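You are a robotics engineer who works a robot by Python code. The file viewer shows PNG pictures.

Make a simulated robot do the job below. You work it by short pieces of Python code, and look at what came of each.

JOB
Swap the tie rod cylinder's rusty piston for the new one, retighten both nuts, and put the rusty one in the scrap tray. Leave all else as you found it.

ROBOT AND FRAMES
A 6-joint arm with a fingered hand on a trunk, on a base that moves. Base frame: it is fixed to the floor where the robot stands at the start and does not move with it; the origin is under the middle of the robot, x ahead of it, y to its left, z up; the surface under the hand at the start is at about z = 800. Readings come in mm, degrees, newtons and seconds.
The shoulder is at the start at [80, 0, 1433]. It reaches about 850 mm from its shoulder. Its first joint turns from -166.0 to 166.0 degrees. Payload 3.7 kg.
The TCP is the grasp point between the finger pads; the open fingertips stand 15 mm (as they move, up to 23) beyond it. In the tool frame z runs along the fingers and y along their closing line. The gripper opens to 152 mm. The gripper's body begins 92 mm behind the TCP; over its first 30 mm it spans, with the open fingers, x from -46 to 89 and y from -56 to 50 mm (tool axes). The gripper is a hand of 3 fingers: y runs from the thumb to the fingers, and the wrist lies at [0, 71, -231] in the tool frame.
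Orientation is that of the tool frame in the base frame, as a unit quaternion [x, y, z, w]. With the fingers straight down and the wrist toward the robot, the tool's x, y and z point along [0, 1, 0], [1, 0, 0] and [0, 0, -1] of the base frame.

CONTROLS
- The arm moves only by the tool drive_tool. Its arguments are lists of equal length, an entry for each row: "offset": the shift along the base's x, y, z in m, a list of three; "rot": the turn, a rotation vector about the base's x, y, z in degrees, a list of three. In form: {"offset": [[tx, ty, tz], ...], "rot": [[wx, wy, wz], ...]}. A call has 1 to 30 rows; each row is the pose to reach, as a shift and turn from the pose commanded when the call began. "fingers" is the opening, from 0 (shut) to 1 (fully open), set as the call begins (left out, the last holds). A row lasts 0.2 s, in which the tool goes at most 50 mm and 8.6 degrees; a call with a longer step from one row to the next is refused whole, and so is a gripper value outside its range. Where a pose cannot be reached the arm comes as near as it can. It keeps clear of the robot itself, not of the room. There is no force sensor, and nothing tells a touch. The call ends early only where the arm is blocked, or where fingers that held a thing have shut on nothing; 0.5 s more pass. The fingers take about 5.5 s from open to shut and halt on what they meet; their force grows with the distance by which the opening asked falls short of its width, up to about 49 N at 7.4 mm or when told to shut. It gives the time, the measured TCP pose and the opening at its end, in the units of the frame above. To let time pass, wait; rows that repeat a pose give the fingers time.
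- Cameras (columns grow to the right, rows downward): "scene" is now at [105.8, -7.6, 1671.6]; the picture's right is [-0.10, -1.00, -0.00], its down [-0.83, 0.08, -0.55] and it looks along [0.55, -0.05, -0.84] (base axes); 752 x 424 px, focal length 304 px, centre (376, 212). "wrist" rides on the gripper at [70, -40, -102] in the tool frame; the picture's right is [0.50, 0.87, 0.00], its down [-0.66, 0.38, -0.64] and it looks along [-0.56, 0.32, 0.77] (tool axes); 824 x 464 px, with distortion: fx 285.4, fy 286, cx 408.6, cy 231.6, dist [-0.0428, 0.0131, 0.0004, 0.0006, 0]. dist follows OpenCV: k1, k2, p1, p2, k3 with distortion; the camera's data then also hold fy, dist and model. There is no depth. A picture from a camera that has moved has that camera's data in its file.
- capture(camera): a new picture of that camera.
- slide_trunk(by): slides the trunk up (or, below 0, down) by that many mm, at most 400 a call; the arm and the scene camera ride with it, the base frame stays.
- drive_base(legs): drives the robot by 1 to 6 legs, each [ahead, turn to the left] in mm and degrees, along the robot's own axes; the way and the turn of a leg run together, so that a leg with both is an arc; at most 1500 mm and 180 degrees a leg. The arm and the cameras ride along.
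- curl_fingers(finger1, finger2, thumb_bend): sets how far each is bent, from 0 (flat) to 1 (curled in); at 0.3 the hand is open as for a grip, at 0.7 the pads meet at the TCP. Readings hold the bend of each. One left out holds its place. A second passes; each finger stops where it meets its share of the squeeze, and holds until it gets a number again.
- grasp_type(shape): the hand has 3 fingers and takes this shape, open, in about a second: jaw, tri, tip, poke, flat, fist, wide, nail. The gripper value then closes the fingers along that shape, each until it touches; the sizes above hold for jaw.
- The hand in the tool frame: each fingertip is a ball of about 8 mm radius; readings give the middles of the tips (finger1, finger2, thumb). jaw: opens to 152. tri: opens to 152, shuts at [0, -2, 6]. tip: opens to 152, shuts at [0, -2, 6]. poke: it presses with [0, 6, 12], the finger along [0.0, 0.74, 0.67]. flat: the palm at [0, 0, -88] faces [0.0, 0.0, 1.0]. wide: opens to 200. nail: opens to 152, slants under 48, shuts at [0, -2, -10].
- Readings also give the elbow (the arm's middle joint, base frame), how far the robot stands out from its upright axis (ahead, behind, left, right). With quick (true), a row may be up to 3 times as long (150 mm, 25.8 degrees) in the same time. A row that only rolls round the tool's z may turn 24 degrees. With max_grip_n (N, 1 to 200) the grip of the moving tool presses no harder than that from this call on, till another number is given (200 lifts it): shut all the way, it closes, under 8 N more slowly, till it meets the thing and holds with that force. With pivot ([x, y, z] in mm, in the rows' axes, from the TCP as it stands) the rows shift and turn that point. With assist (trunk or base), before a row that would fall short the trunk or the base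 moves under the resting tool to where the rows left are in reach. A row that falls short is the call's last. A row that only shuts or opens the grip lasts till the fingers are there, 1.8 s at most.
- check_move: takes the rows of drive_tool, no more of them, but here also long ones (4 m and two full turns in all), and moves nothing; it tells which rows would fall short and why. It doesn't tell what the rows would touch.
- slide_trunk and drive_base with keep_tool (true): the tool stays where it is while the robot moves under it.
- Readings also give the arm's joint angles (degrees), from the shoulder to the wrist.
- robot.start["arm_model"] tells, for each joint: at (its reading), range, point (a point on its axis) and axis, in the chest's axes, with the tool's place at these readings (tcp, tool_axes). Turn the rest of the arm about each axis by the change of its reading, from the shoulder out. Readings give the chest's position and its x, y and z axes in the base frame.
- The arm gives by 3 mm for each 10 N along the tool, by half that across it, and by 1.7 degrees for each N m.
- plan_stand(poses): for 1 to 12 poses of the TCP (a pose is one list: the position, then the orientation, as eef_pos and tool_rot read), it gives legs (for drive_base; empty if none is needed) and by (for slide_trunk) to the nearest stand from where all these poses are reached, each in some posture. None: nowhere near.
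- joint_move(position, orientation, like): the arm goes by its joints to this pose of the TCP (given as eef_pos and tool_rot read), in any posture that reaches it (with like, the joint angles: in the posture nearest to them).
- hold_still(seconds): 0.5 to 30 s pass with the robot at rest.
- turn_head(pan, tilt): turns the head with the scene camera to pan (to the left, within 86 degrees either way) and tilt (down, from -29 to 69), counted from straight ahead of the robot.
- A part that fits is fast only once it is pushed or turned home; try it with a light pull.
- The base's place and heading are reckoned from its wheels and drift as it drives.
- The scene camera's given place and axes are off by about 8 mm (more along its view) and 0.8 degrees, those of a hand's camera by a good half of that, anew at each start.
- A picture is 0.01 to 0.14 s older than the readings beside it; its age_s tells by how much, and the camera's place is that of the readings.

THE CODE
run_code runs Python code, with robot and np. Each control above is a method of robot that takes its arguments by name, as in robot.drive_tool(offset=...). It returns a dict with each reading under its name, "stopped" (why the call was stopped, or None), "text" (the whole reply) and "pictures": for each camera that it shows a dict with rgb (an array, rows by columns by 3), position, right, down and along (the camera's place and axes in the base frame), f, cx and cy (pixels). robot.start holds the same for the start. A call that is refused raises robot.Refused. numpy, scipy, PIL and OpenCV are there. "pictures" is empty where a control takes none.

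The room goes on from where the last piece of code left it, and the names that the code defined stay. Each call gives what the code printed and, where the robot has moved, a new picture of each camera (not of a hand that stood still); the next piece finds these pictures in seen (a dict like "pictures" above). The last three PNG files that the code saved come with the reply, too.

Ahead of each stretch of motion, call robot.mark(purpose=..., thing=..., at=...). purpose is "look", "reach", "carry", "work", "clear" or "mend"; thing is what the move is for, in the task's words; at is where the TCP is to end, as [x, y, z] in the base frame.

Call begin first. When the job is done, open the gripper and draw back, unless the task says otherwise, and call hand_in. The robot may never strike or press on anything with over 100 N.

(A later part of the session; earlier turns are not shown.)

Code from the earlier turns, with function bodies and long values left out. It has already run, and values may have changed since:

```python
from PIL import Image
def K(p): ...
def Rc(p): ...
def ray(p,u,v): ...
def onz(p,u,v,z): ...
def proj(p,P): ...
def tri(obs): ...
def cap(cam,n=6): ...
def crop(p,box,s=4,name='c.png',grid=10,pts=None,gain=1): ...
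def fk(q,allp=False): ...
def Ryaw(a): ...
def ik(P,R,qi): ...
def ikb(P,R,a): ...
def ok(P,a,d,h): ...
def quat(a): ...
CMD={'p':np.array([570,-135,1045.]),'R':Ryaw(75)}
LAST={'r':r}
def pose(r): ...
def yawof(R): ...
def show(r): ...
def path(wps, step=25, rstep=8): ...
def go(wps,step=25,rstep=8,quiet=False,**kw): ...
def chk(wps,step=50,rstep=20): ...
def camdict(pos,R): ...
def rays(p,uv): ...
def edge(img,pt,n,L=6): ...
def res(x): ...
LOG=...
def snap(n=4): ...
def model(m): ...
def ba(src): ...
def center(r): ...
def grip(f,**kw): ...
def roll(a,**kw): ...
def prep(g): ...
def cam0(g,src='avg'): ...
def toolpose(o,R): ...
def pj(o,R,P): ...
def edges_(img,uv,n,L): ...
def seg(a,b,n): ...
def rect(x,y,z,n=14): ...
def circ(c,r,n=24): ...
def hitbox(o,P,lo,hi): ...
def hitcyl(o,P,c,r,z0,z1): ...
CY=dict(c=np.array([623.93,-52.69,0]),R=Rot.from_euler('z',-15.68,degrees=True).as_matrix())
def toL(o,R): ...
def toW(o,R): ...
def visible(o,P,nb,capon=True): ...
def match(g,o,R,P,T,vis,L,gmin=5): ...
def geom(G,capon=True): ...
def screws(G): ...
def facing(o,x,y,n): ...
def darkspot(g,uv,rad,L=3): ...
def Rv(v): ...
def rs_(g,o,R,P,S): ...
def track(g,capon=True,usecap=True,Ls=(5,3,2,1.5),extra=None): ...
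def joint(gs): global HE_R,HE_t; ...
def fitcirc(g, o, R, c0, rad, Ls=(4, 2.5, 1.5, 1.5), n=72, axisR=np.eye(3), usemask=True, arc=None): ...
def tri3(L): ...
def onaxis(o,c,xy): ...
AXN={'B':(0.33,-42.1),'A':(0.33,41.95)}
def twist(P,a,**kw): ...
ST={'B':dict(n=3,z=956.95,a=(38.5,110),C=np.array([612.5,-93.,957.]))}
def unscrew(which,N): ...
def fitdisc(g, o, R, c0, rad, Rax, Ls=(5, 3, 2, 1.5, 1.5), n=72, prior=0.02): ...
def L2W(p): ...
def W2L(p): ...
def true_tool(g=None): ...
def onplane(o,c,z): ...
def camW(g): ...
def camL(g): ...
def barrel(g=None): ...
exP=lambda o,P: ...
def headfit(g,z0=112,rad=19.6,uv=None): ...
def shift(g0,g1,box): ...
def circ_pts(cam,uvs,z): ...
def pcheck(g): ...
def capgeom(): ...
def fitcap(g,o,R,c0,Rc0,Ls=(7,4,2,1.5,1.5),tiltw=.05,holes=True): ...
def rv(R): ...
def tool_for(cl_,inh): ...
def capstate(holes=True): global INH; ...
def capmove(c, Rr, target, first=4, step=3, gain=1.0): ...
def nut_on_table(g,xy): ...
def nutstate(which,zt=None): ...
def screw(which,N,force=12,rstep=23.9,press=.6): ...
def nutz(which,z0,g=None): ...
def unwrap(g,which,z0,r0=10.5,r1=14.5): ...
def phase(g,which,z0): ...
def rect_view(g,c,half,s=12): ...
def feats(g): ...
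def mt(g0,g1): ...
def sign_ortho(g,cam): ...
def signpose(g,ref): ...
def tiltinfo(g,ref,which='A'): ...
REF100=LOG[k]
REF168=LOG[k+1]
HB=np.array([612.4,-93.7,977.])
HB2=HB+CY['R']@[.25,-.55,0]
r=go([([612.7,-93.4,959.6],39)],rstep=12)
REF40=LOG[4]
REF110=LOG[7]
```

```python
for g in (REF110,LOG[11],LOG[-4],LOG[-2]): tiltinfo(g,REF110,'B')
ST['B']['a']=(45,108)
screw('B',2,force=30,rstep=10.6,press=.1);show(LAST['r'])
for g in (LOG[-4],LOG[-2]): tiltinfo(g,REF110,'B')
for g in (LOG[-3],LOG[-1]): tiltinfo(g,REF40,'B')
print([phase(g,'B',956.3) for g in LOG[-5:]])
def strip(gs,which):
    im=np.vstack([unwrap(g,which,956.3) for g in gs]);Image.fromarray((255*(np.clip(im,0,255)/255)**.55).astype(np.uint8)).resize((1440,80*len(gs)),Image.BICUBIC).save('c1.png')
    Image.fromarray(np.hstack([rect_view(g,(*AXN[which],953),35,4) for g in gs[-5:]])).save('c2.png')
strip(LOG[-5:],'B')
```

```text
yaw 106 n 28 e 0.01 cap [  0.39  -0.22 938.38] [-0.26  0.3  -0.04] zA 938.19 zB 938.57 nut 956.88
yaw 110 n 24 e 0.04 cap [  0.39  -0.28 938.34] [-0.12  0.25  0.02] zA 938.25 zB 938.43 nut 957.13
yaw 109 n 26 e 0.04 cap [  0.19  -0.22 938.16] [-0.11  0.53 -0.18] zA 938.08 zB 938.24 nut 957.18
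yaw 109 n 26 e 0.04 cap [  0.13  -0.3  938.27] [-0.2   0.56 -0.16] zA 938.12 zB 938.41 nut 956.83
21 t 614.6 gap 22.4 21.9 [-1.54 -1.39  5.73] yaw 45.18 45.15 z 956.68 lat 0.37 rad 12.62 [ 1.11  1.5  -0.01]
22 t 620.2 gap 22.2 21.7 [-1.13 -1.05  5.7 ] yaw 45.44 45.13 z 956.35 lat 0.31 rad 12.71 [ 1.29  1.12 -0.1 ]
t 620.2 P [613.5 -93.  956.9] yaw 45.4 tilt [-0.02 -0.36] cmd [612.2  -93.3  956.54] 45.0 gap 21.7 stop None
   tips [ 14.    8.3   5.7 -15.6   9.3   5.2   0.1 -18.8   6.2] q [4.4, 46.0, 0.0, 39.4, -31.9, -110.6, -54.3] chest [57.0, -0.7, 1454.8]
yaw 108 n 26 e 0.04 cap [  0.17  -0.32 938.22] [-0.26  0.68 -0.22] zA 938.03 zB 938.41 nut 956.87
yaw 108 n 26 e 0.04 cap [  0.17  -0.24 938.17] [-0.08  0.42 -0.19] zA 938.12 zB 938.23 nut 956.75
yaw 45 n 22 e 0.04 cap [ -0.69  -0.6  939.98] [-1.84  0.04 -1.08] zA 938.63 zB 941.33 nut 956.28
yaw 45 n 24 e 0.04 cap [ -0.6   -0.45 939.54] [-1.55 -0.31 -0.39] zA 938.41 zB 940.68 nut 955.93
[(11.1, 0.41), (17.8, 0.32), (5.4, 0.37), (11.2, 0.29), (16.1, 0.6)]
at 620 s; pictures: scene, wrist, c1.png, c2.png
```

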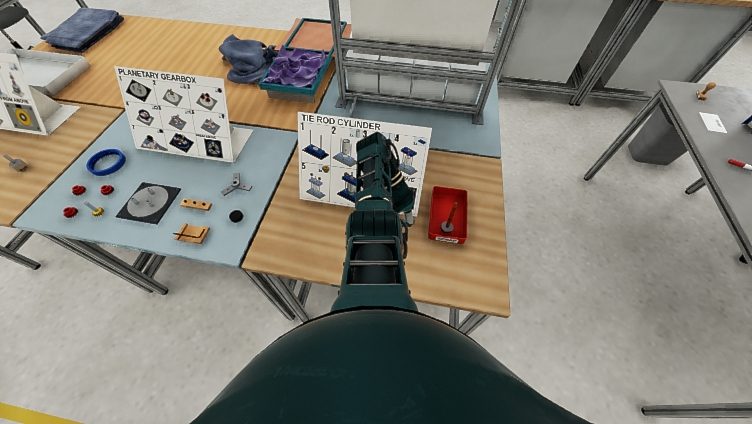

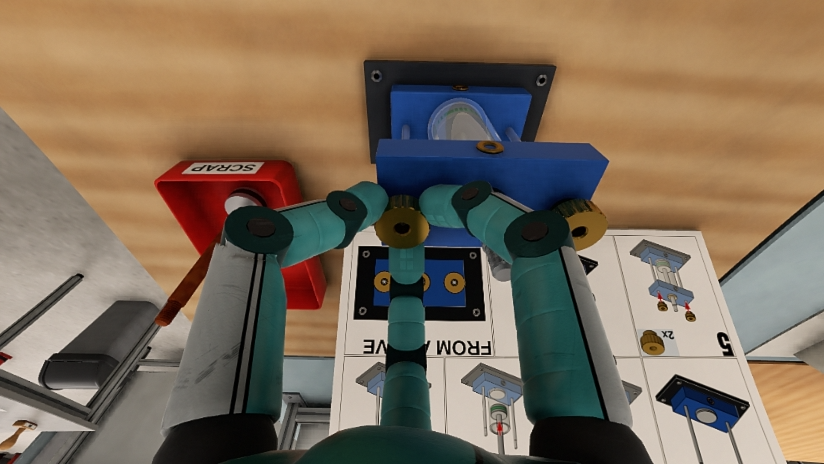

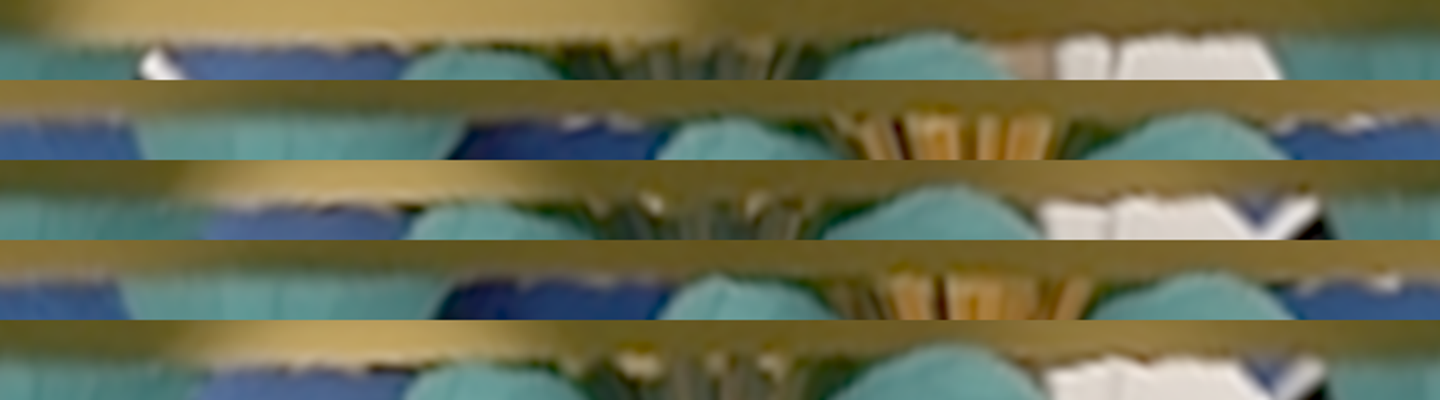

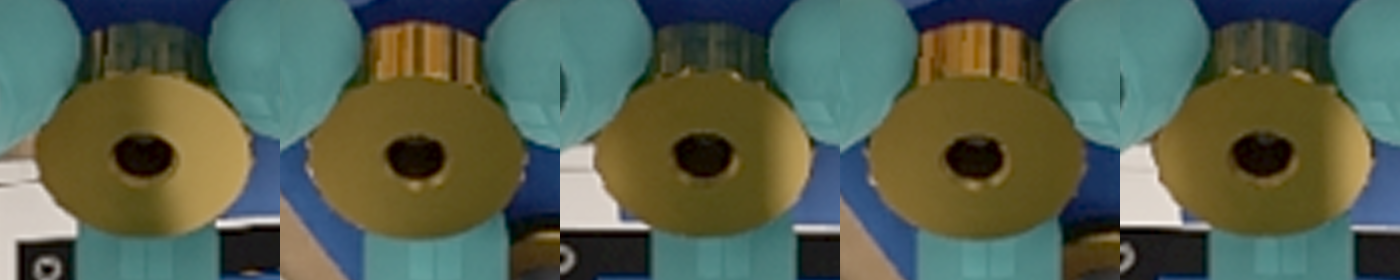

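```python
ST['B']['C']=np.array([612.3,-93.7,956.8])
screw('B',1,force=30,rstep=10.6,press=0);show(LAST['r'])
tiltinfo(LOG[-2],REF110,'B');tiltinfo(LOG[-1],REF40,'B')
print([phase(g,'B',956.3) for g in LOG[-5:]]);strip(LOG[-5:],'B')
```

```text
23 t 625.8 gap 23.4 23.4 [-0.02 -0.41  5.  ] yaw 44.97 44.85 z 956.29 lat 0.08 rad 12.57 [ 0.5  -0.54  0.74]
t 625.8 P [612.7 -93.1 957. ] yaw 45.0 tilt [ 0.06 -0.15] cmd [612.3 -93.7 956.6] 45.0 gap 23.4 stop None
   tips [ 14.8   9.6   4.8 -15.1   9.2   5.1  -0.1 -18.3   5.1] q [4.7, 45.7, 0.0, 40.4, -31.8, -111.0, -54.6] chest [56.3, 0.2, 1453.3]
yaw 108 n 26 e 0.04 cap [  0.18  -0.23 938.24] [0.05 0.29 0.27] zA 938.27 zB 938.20 nut 956.66
yaw 45 n 24 e 0.04 cap [ -0.47  -0.41 939.57] [-1.46 -0.33 -0.12] zA 938.50 zB 940.64 nut 955.99
[(5.4, 0.37), (11.2, 0.29), (16.1, 0.6), (3.8, 0.3), (0.0, 0.55)]
at 626 s; pictures: scene, wrist, c1.png, c2.png
```

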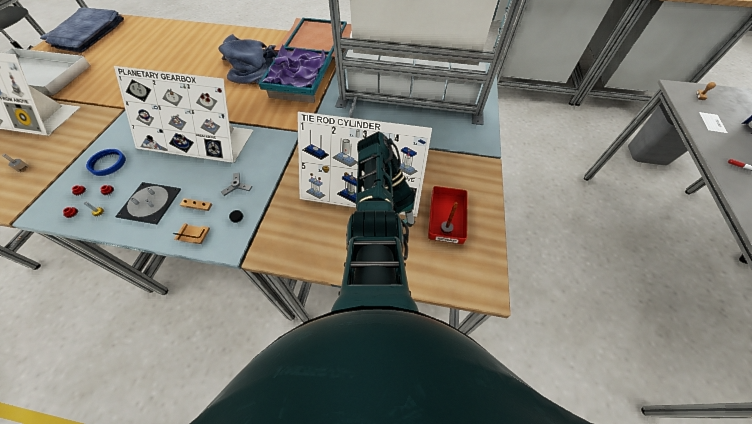

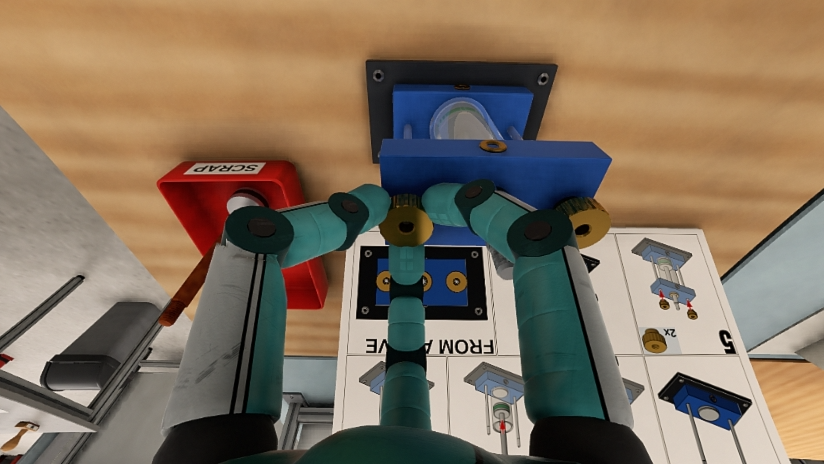

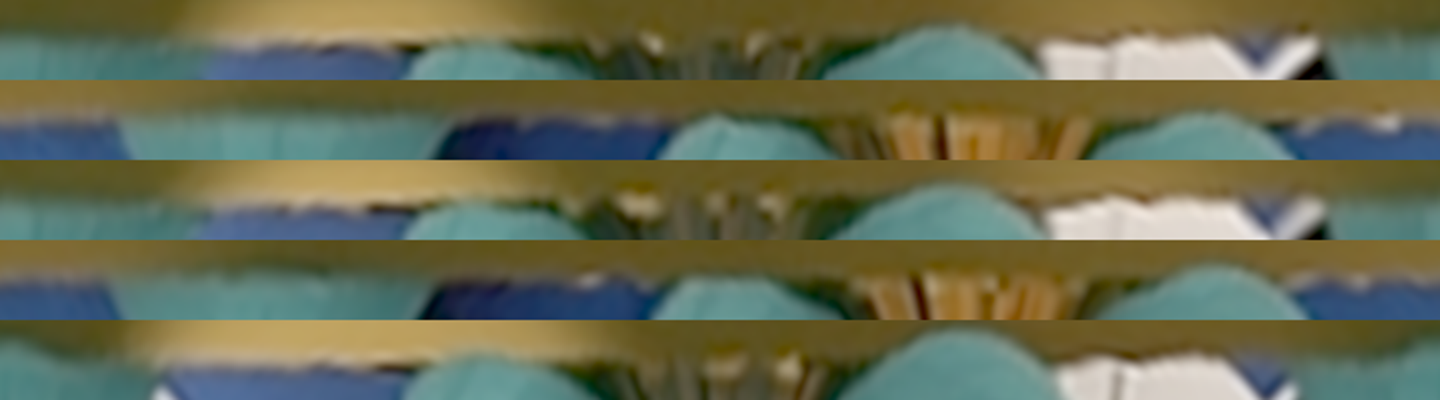

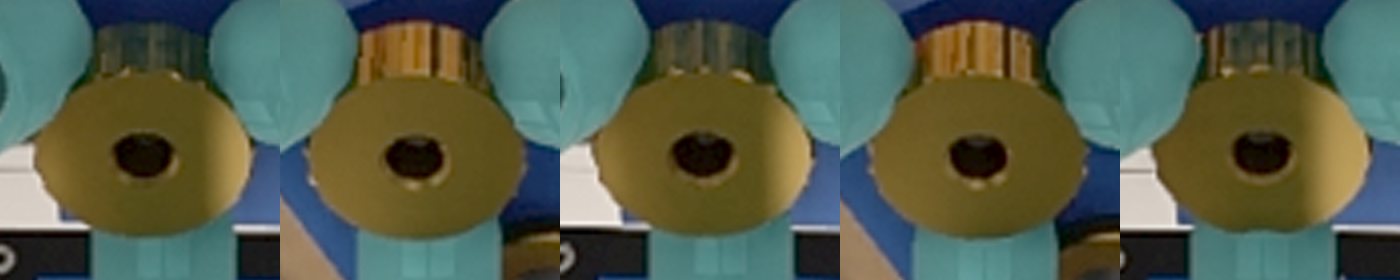

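```python
ST['B']['z']=956.3
screw('B',1,force=49,rstep=10.6,press=0);show(LAST['r'])
tiltinfo(LOG[-2],REF110,'B');tiltinfo(LOG[-1],REF40,'B')
print([phase(g,'B',956.3) for g in LOG[-5:]]);strip(LOG[-5:],'B')
```

```text
24 t 632.7 gap 23.7 23.7 [-0.62 -0.44  4.5 ] yaw 45.59 45.51 z 955.88 lat 0.32 rad 12.57 [ 0.27 -0.07  0.2 ]
t 632.7 P [613.1 -92.9 956.7] yaw 45.6 tilt [0.09 0.21] cmd [612.3 -93.7 956.5] 45.0 gap 23.7 stop None
   tips [ 13.7   8.1   5.5 -14.7   8.5   4.3   0.  -17.1   3.7] q [4.7, 45.6, 0.0, 40.6, -31.8, -110.9, -55.3] chest [57.1, -0.3, 1454.9]
yaw 108 n 26 e 0.04 cap [  0.2   -0.31 938.25] [0.04 0.39 0.34] zA 938.28 zB 938.22 nut 956.44
yaw 45 n 21 e 0.03 cap [ -0.2   -0.62 939.44] [-1.2   0.19 -0.01] zA 938.56 zB 940.32 nut 955.86
[(16.1, 0.6), (3.8, 0.3), (0.0, 0.55), (9.0, 0.23), (0.8, 0.36)]
at 633 s; pictures: scene, wrist, c1.png, c2.png
```

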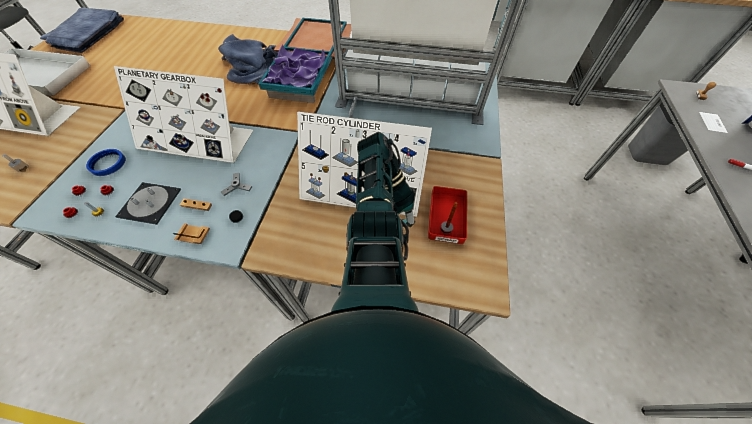

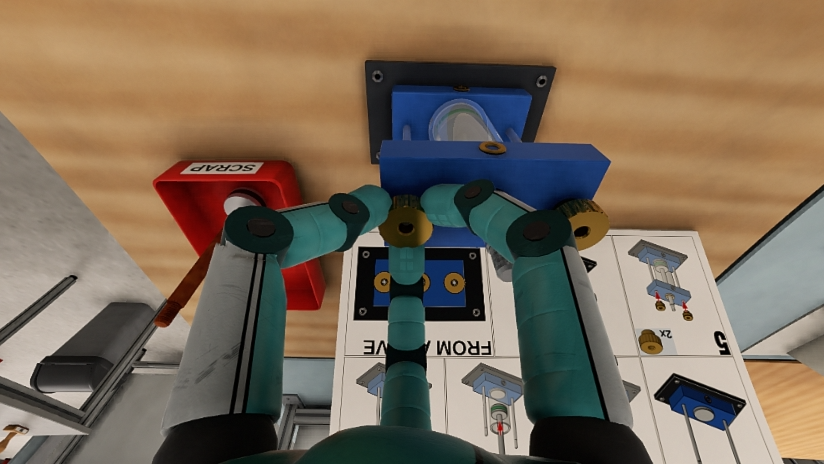

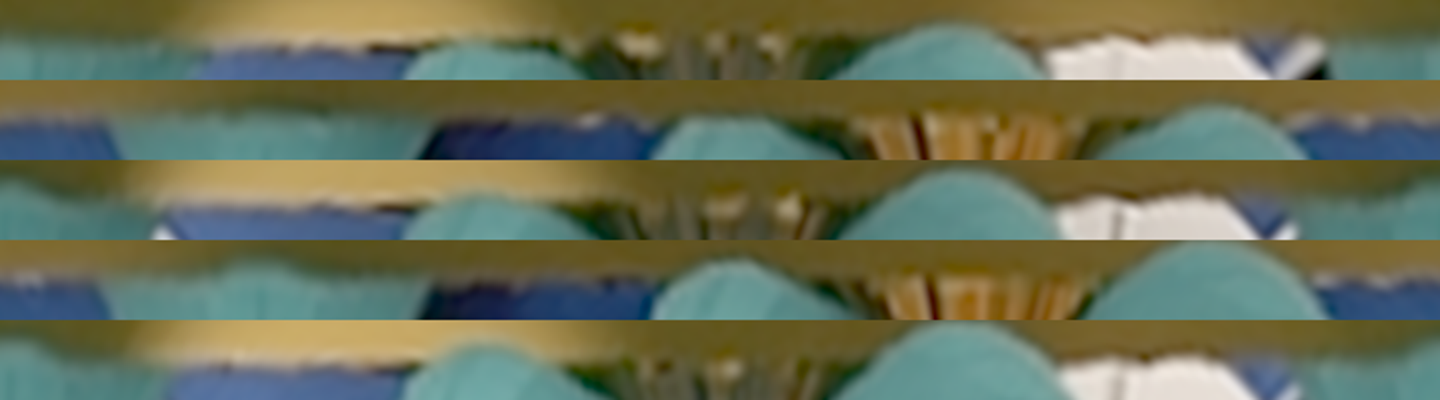

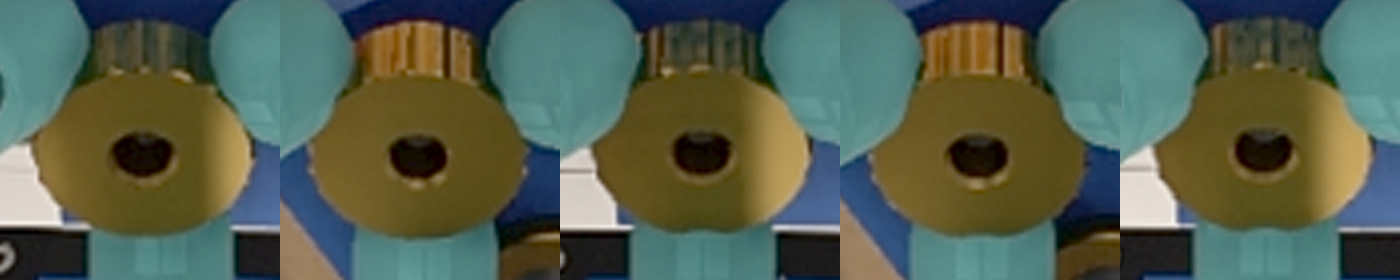

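```python
robot.mark(purpose="clear",thing="right nut",at=[612,-94,1012])
r=go([(CMD['p'],None)],fingers=.25,quiet=True);snap(6);GBend=LOG[-1];print(nutz('B',956),phase(GBend,'B',956),true_tool())
P=CMD['p'].copy()
r=go([(P+[0,0,14],60),(P+[0,0,34],80),(P+[0,0,55],100)],step=12,quiet=True)
robot.mark(purpose="reach",thing="left nut",at=[635.3,-13.1,956.6])
PAx=np.array([635.3,-13.1,956.6])
r=go([(PAx+[-5,-18,58],130),(PAx+[0,0,48],148),(PAx+[0,0,22],163,13),(PAx,168,8)],step=18);snap();print(nutz('A',956.3),true_tool());tiltinfo(LOG[-1],REF168)
robot.mark(purpose="work",thing="left nut",at=PAx.tolist())
r=go([(PAx,None)],fingers=0,max_grip_n=49,quiet=True);snap()
r=go([(PAx,105)],rstep=10.6);snap();print(nutz('A',956.3),true_tool());tiltinfo(LOG[-1],REF100)
print([phase(g,'A',956.2) for g in LOG[-3:]]);strip(LOG[-3:],'A')
```

```text
(np.float64(956.0330405883759), np.float64(0.4287080467432785), np.float64(12.664491843161116)) (1.8, 0.38) (array([611.54, -93.6 , 956.91]), np.float64(44.94043845223999), array([ 0.09, -0.06]))
t 639.4 P [636.6 -12.5 956.9] yaw 168.0 tilt [-0.22  0.27] cmd [635.3 -13.1 956.6] 168.0 gap 37.4 stop None
   tips [ 23.6  14.1   6.  -24.7  14.2   6.3   0.4 -27.    5.7] q [-0.2, 23.8, 0.0, 80.9, -8.3, -65.7, -167.1] chest [55.6, 0.1, 1454.1]
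(np.float64(956.7176729546574), np.float64(0.6074564583936877), np.float64(12.693317011457161)) (array([635.21, -12.55, 957.12]), np.float64(167.64884926412918), array([-0.32,  0.35]))
yaw 168 n 93 e 0.04 cap [  0.26   0.07 937.97] [-0.01  0.12  0.91] zA 937.97 zB 937.98 nut 956.66
t 643.0 P [635.  -13.7 955.6] yaw 105.3 tilt [-0.13  0.1 ] cmd [635.3 -13.1 956.6] 105.0 gap 21.4 stop None
   tips [ 15.1   8.4   6.1 -14.9   9.3   5.7   0.1 -17.2   4.9] q [-6.5, 33.9, 0.0, 63.1, -39.3, -89.8, -101.3] chest [56.7, 0.5, 1453.6]
(np.float64(955.8269431143937), np.float64(0.3213558559153093), np.float64(12.615108931073882)) (array([635.58, -13.77, 955.87]), np.float64(105.18490414807543), array([-0.01,  0.19]))
yaw 105 n 25 e 0.03 cap [  0.56  -0.28 938.14] [-0.35  0.53 -0.06] zA 937.89 zB 938.40 nut 956.26
[(10.1, 0.95), (10.5, 0.89), (3.9, 0.78)]
at 643 s; pictures: scene, wrist, c1.png, c2.png
```

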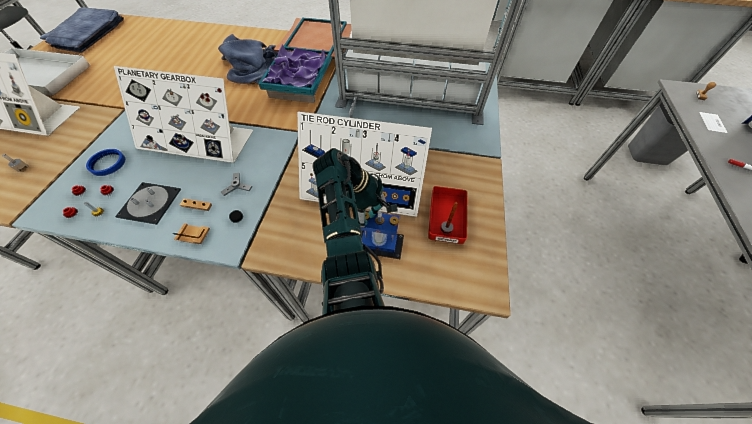

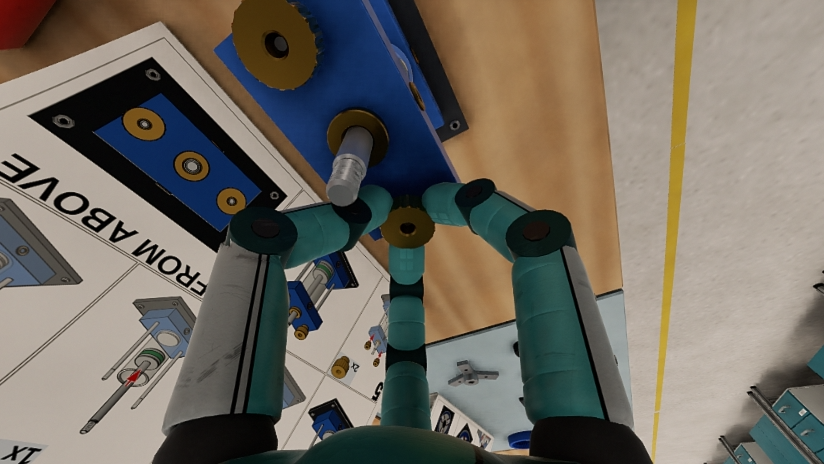

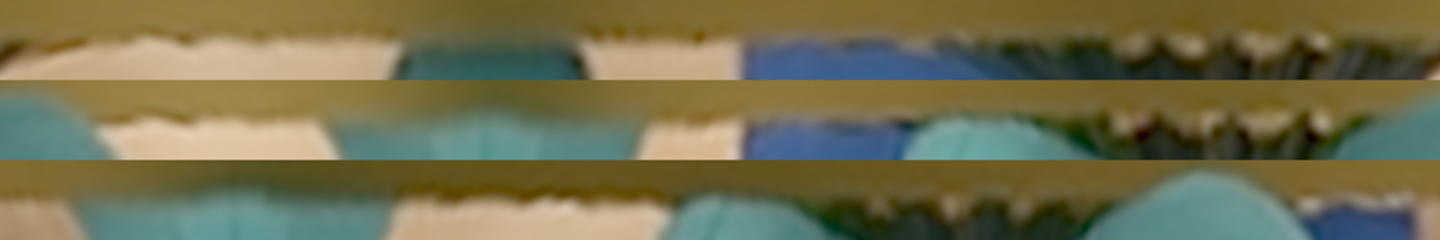

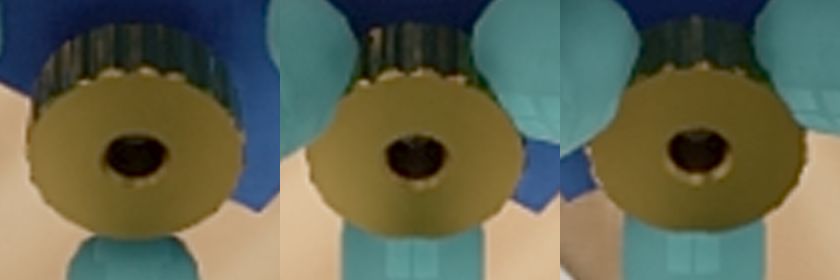

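```python
ST['A']['z']=956.2
screw('A',1,force=49,rstep=10.6,press=0);show(LAST['r'])
tiltinfo(LOG[-2],REF168);tiltinfo(LOG[-1],REF100)
print([phase(g,'A',956.1) for g in LOG[-4:]]);strip(LOG[-4:],'A')
```

```text
24 t 649.7 gap 20.4 20.6 [0.26 0.12 5.53] yaw 105.51 105.48 z 955.69 lat 0.21 rad 12.68 [-0.26 -0.64 -0.46]
t 649.7 P [633.7 -13.4 956.6] yaw 105.5 tilt [0.23 0.03] cmd [635.3 -13.1 956.6] 105.0 gap 20.6 stop None
   tips [ 15.3   9.3   5.2 -14.9   9.1   6.5   0.  -17.5   4.9] q [-6.4, 33.5, 0.0, 63.8, -39.3, -89.7, -101.5] chest [57.2, 0.7, 1454.8]
yaw 168 n 93 e 0.03 cap [  0.49   0.15 937.84] [-0.03  0.19  0.53] zA 937.82 zB 937.86 nut 956.42
yaw 105 n 25 e 0.03 cap [  0.72  -0.23 937.9 ] [-0.11  0.27 -0.14] zA 937.82 zB 937.98 nut 955.93
[(10.5, 0.89), (3.9, 0.78), (5.5, 0.94), (16.6, 0.94)]
at 650 s; pictures: scene, wrist, c1.png, c2.png
```

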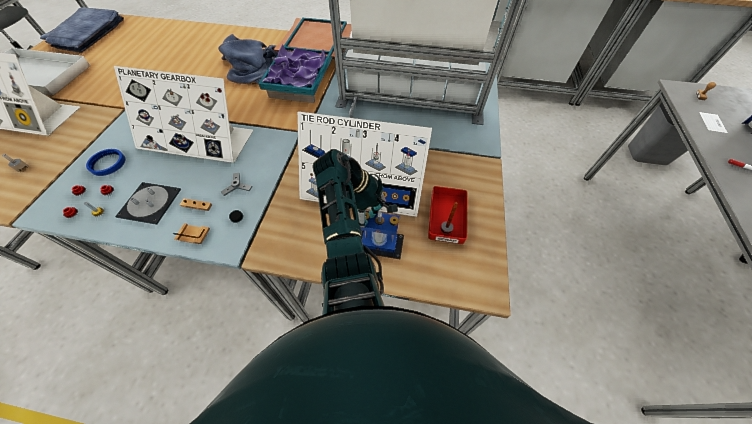

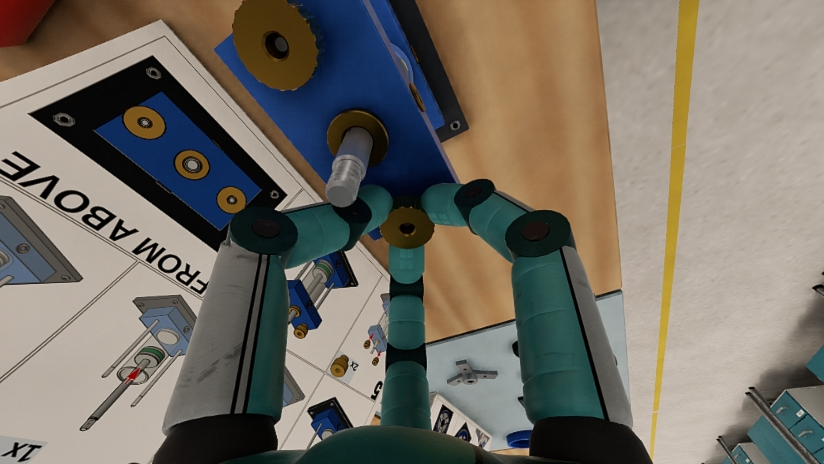

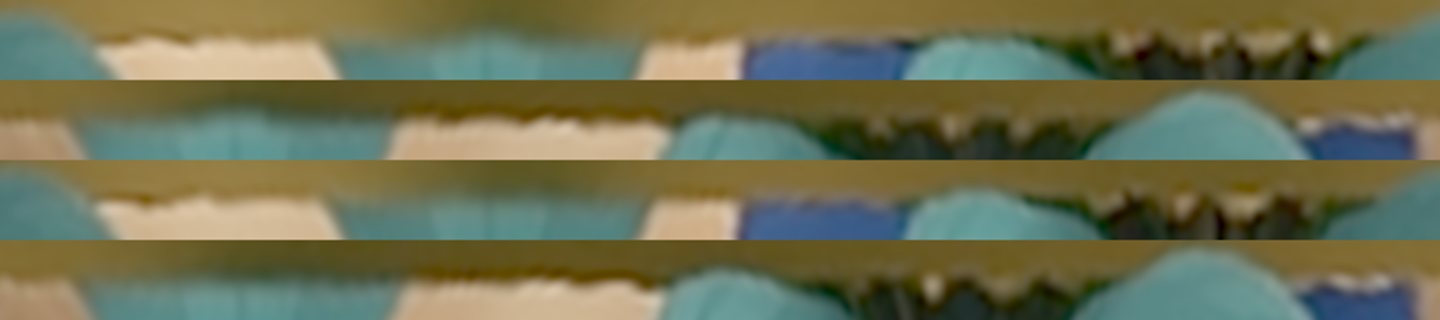

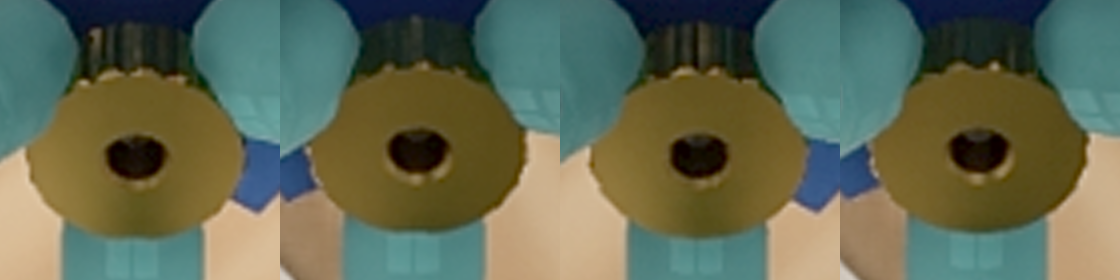

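```python
ST['A']['z']=956.2
screw('A',1,force=32,rstep=10.6,press=0);show(LAST['r'])
tiltinfo(LOG[-2],REF168);tiltinfo(LOG[-1],REF100)
print([phase(g,'A',956.) for g in LOG[-4:]]);strip(LOG[-4:],'A')
```

```text
25 t 655.9 gap 20.4 21.2 [-1.06  0.59  5.2 ] yaw 105.51 105.48 z 955.39 lat 0.27 rad 12.76 [-0.78 -1.17  0.31]
t 655.9 P [634.5 -13.7 957. ] yaw 105.5 tilt [ 0.36 -0.07] cmd [635.3 -13.1 956.6] 105.0 gap 21.2 stop None
   tips [ 14.6   7.7   5.2 -15.9   9.3   4.9  -0.6 -16.6   5.5] q [-6.5, 33.5, 0.0, 63.8, -39.5, -89.6, -101.5] chest [56.0, 0.1, 1454.3]
yaw 168 n 93 e 0.04 cap [  0.59   0.18 937.84] [-0.13  0.12  0.29] zA 937.74 zB 937.94 nut 956.23
yaw 105 n 26 e 0.03 cap [  0.78  -0.14 937.72] [-0.21  0.15 -0.24] zA 937.57 zB 937.88 nut 955.67
[(5.5, 0.94), (16.6, 0.94), (0.0, 0.86), (5.5, 1.05)]
at 656 s; pictures: scene, wrist, c1.png, c2.png
```

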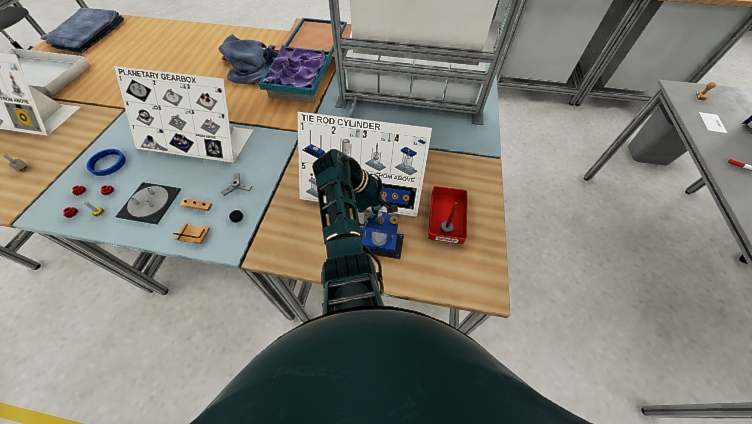

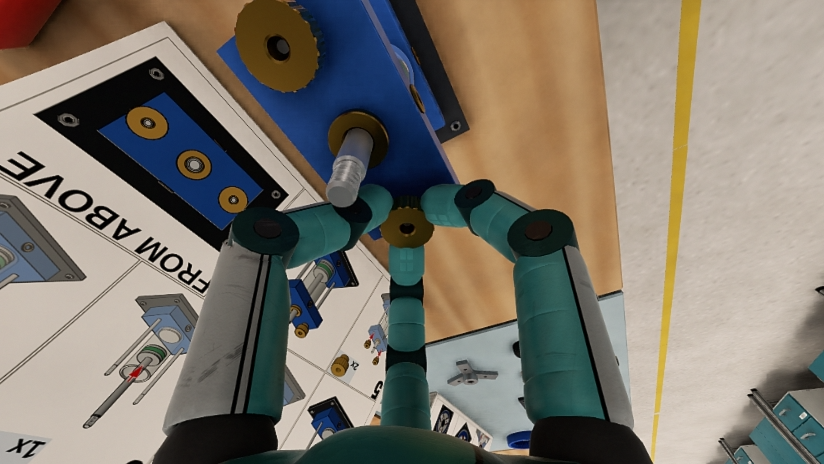

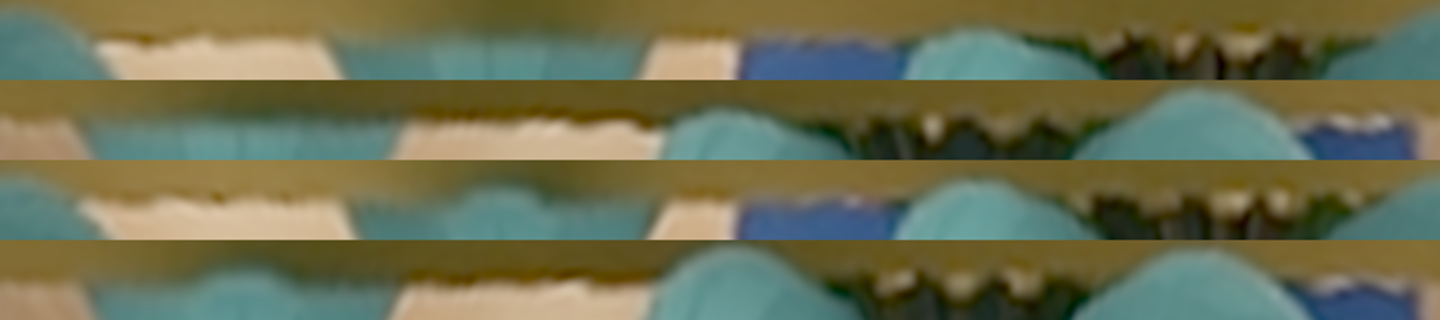

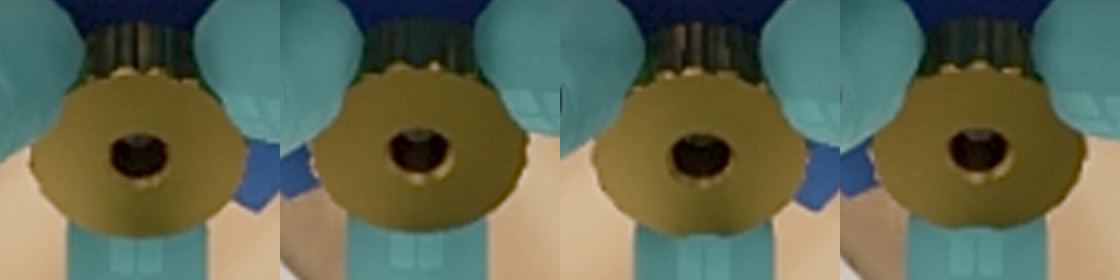

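```python
P=CMD['p'].copy()
r=go([(P+[0,0,2.5],None)],step=1.3);snap();print(nutz('A',955.7),true_tool());tiltinfo(LOG[-1],REF100)
robot.mark(purpose="clear",thing="left nut",at=[560,110,1070])
r=go([(CMD['p'],None)],fingers=.26,quiet=True);snap();tiltinfo(LOG[-1],REF100);print(phase(LOG[-1],'A',955.7))
r=go([(P+[0,0,25],110,11),(P+[-3,3,60],118,17)],quiet=True);snap();Gf=LOG[-1]
r=go([([590,50,1055],128),([560,110,1070],136)],step=16,fingers=1.0,max_grip_n=200)
Sf=cap('scene',8)
print(nutz('A',955.8,Gf),nutz('B',955.8,Gf))
crop(Sf,(290,100,520,310),5,'c1.png',gain=1.2,grid=0);crop(Gf['W'],(290,0,520,220),4,'c2.png',gain=1.4,grid=0)
```

```text
t 656.8 P [634.5 -13.5 957.3] yaw 105.7 tilt [0.1  0.13] cmd [635.3 -13.1 959.1] 105.0 gap 21.2 stop None
   tips [ 14.6   7.7   5.2 -15.9   9.3   4.9  -0.6 -16.6   5.5] q [-6.6, 33.5, 0.0, 64.0, -39.4, -89.8, -101.8] chest [56.0, -0.7, 1455.3]
(np.float64(955.524298901973), np.float64(0.1937619501368894), np.float64(12.677176306525219)) (array([634.5 , -14.05, 957.25]), np.float64(105.69485661595628), array([0.27, 0.06]))
yaw 105 n 25 e 0.03 cap [  0.81  -0.14 937.87] [-0.02  0.15 -0.24] zA 937.86 zB 937.88 nut 955.89
yaw 105 n 27 e 0.02 cap [  0.71  -0.07 937.8 ] [-0.09 -0.17 -0.2 ] zA 937.73 zB 937.86 nut 956.17
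(6.8, 0.96)
t 662.2 P [ 558.9  110.1 1071.1] yaw 136.2 tilt [0.21 0.09] cmd [ 560.  110. 1070.] 136.0 gap 151.4 stop None
   tips [ 73.8  41.7   6.7 -72.6  41.6   6.    0.2 -85.    6.1] q [-23.2, 25.7, 0.0, 103.8, -38.3, -107.0, -132.0] chest [55.1, 0.8, 1453.9]
(np.float64(956.5086294863336), np.float64(0.2303134502217261), np.float64(12.610992105476964)) (np.float64(954.3693330295172), np.float64(1.3845313909954473), np.float64(12.541805997992277))
at 662 s; pictures: scene, wrist, c1.png, c2.png
```

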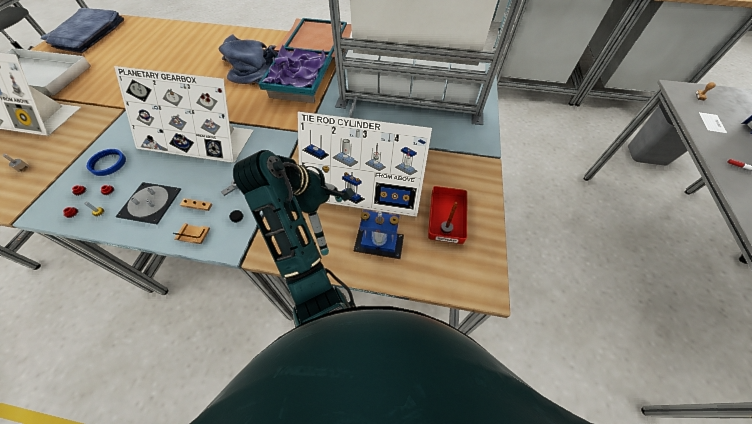

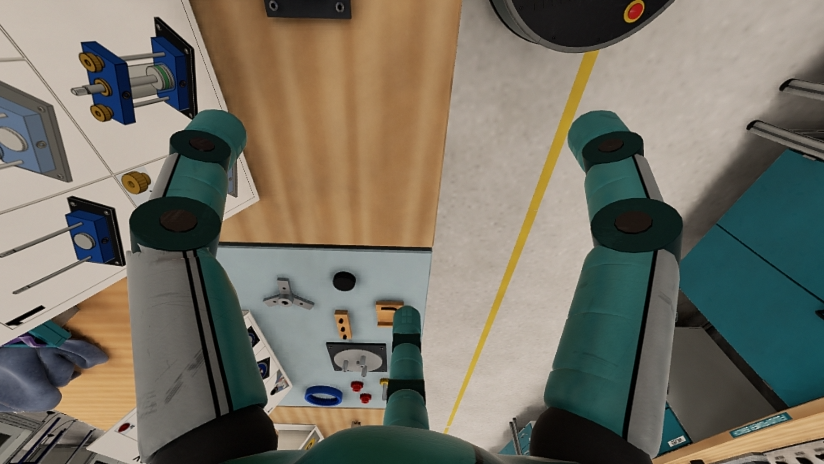

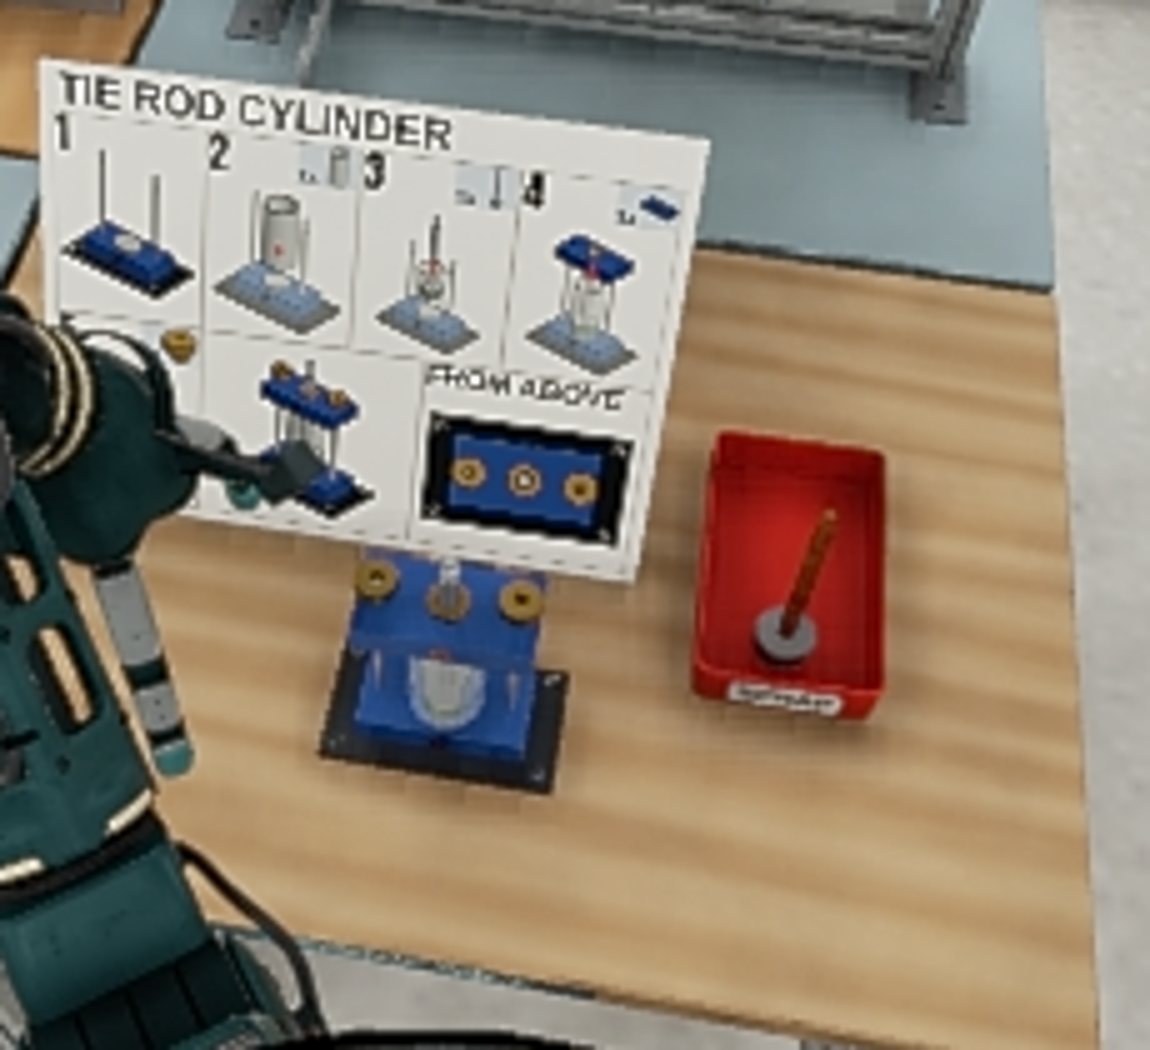

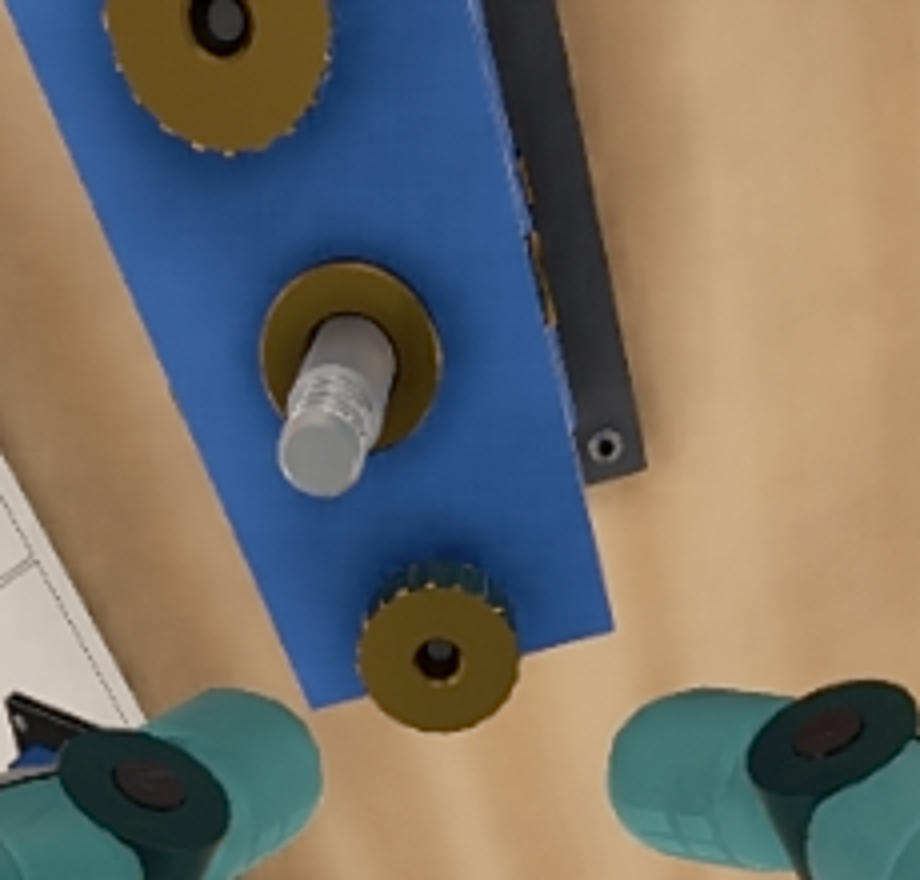

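Request:
hand_in()

```text
Handed in.
```

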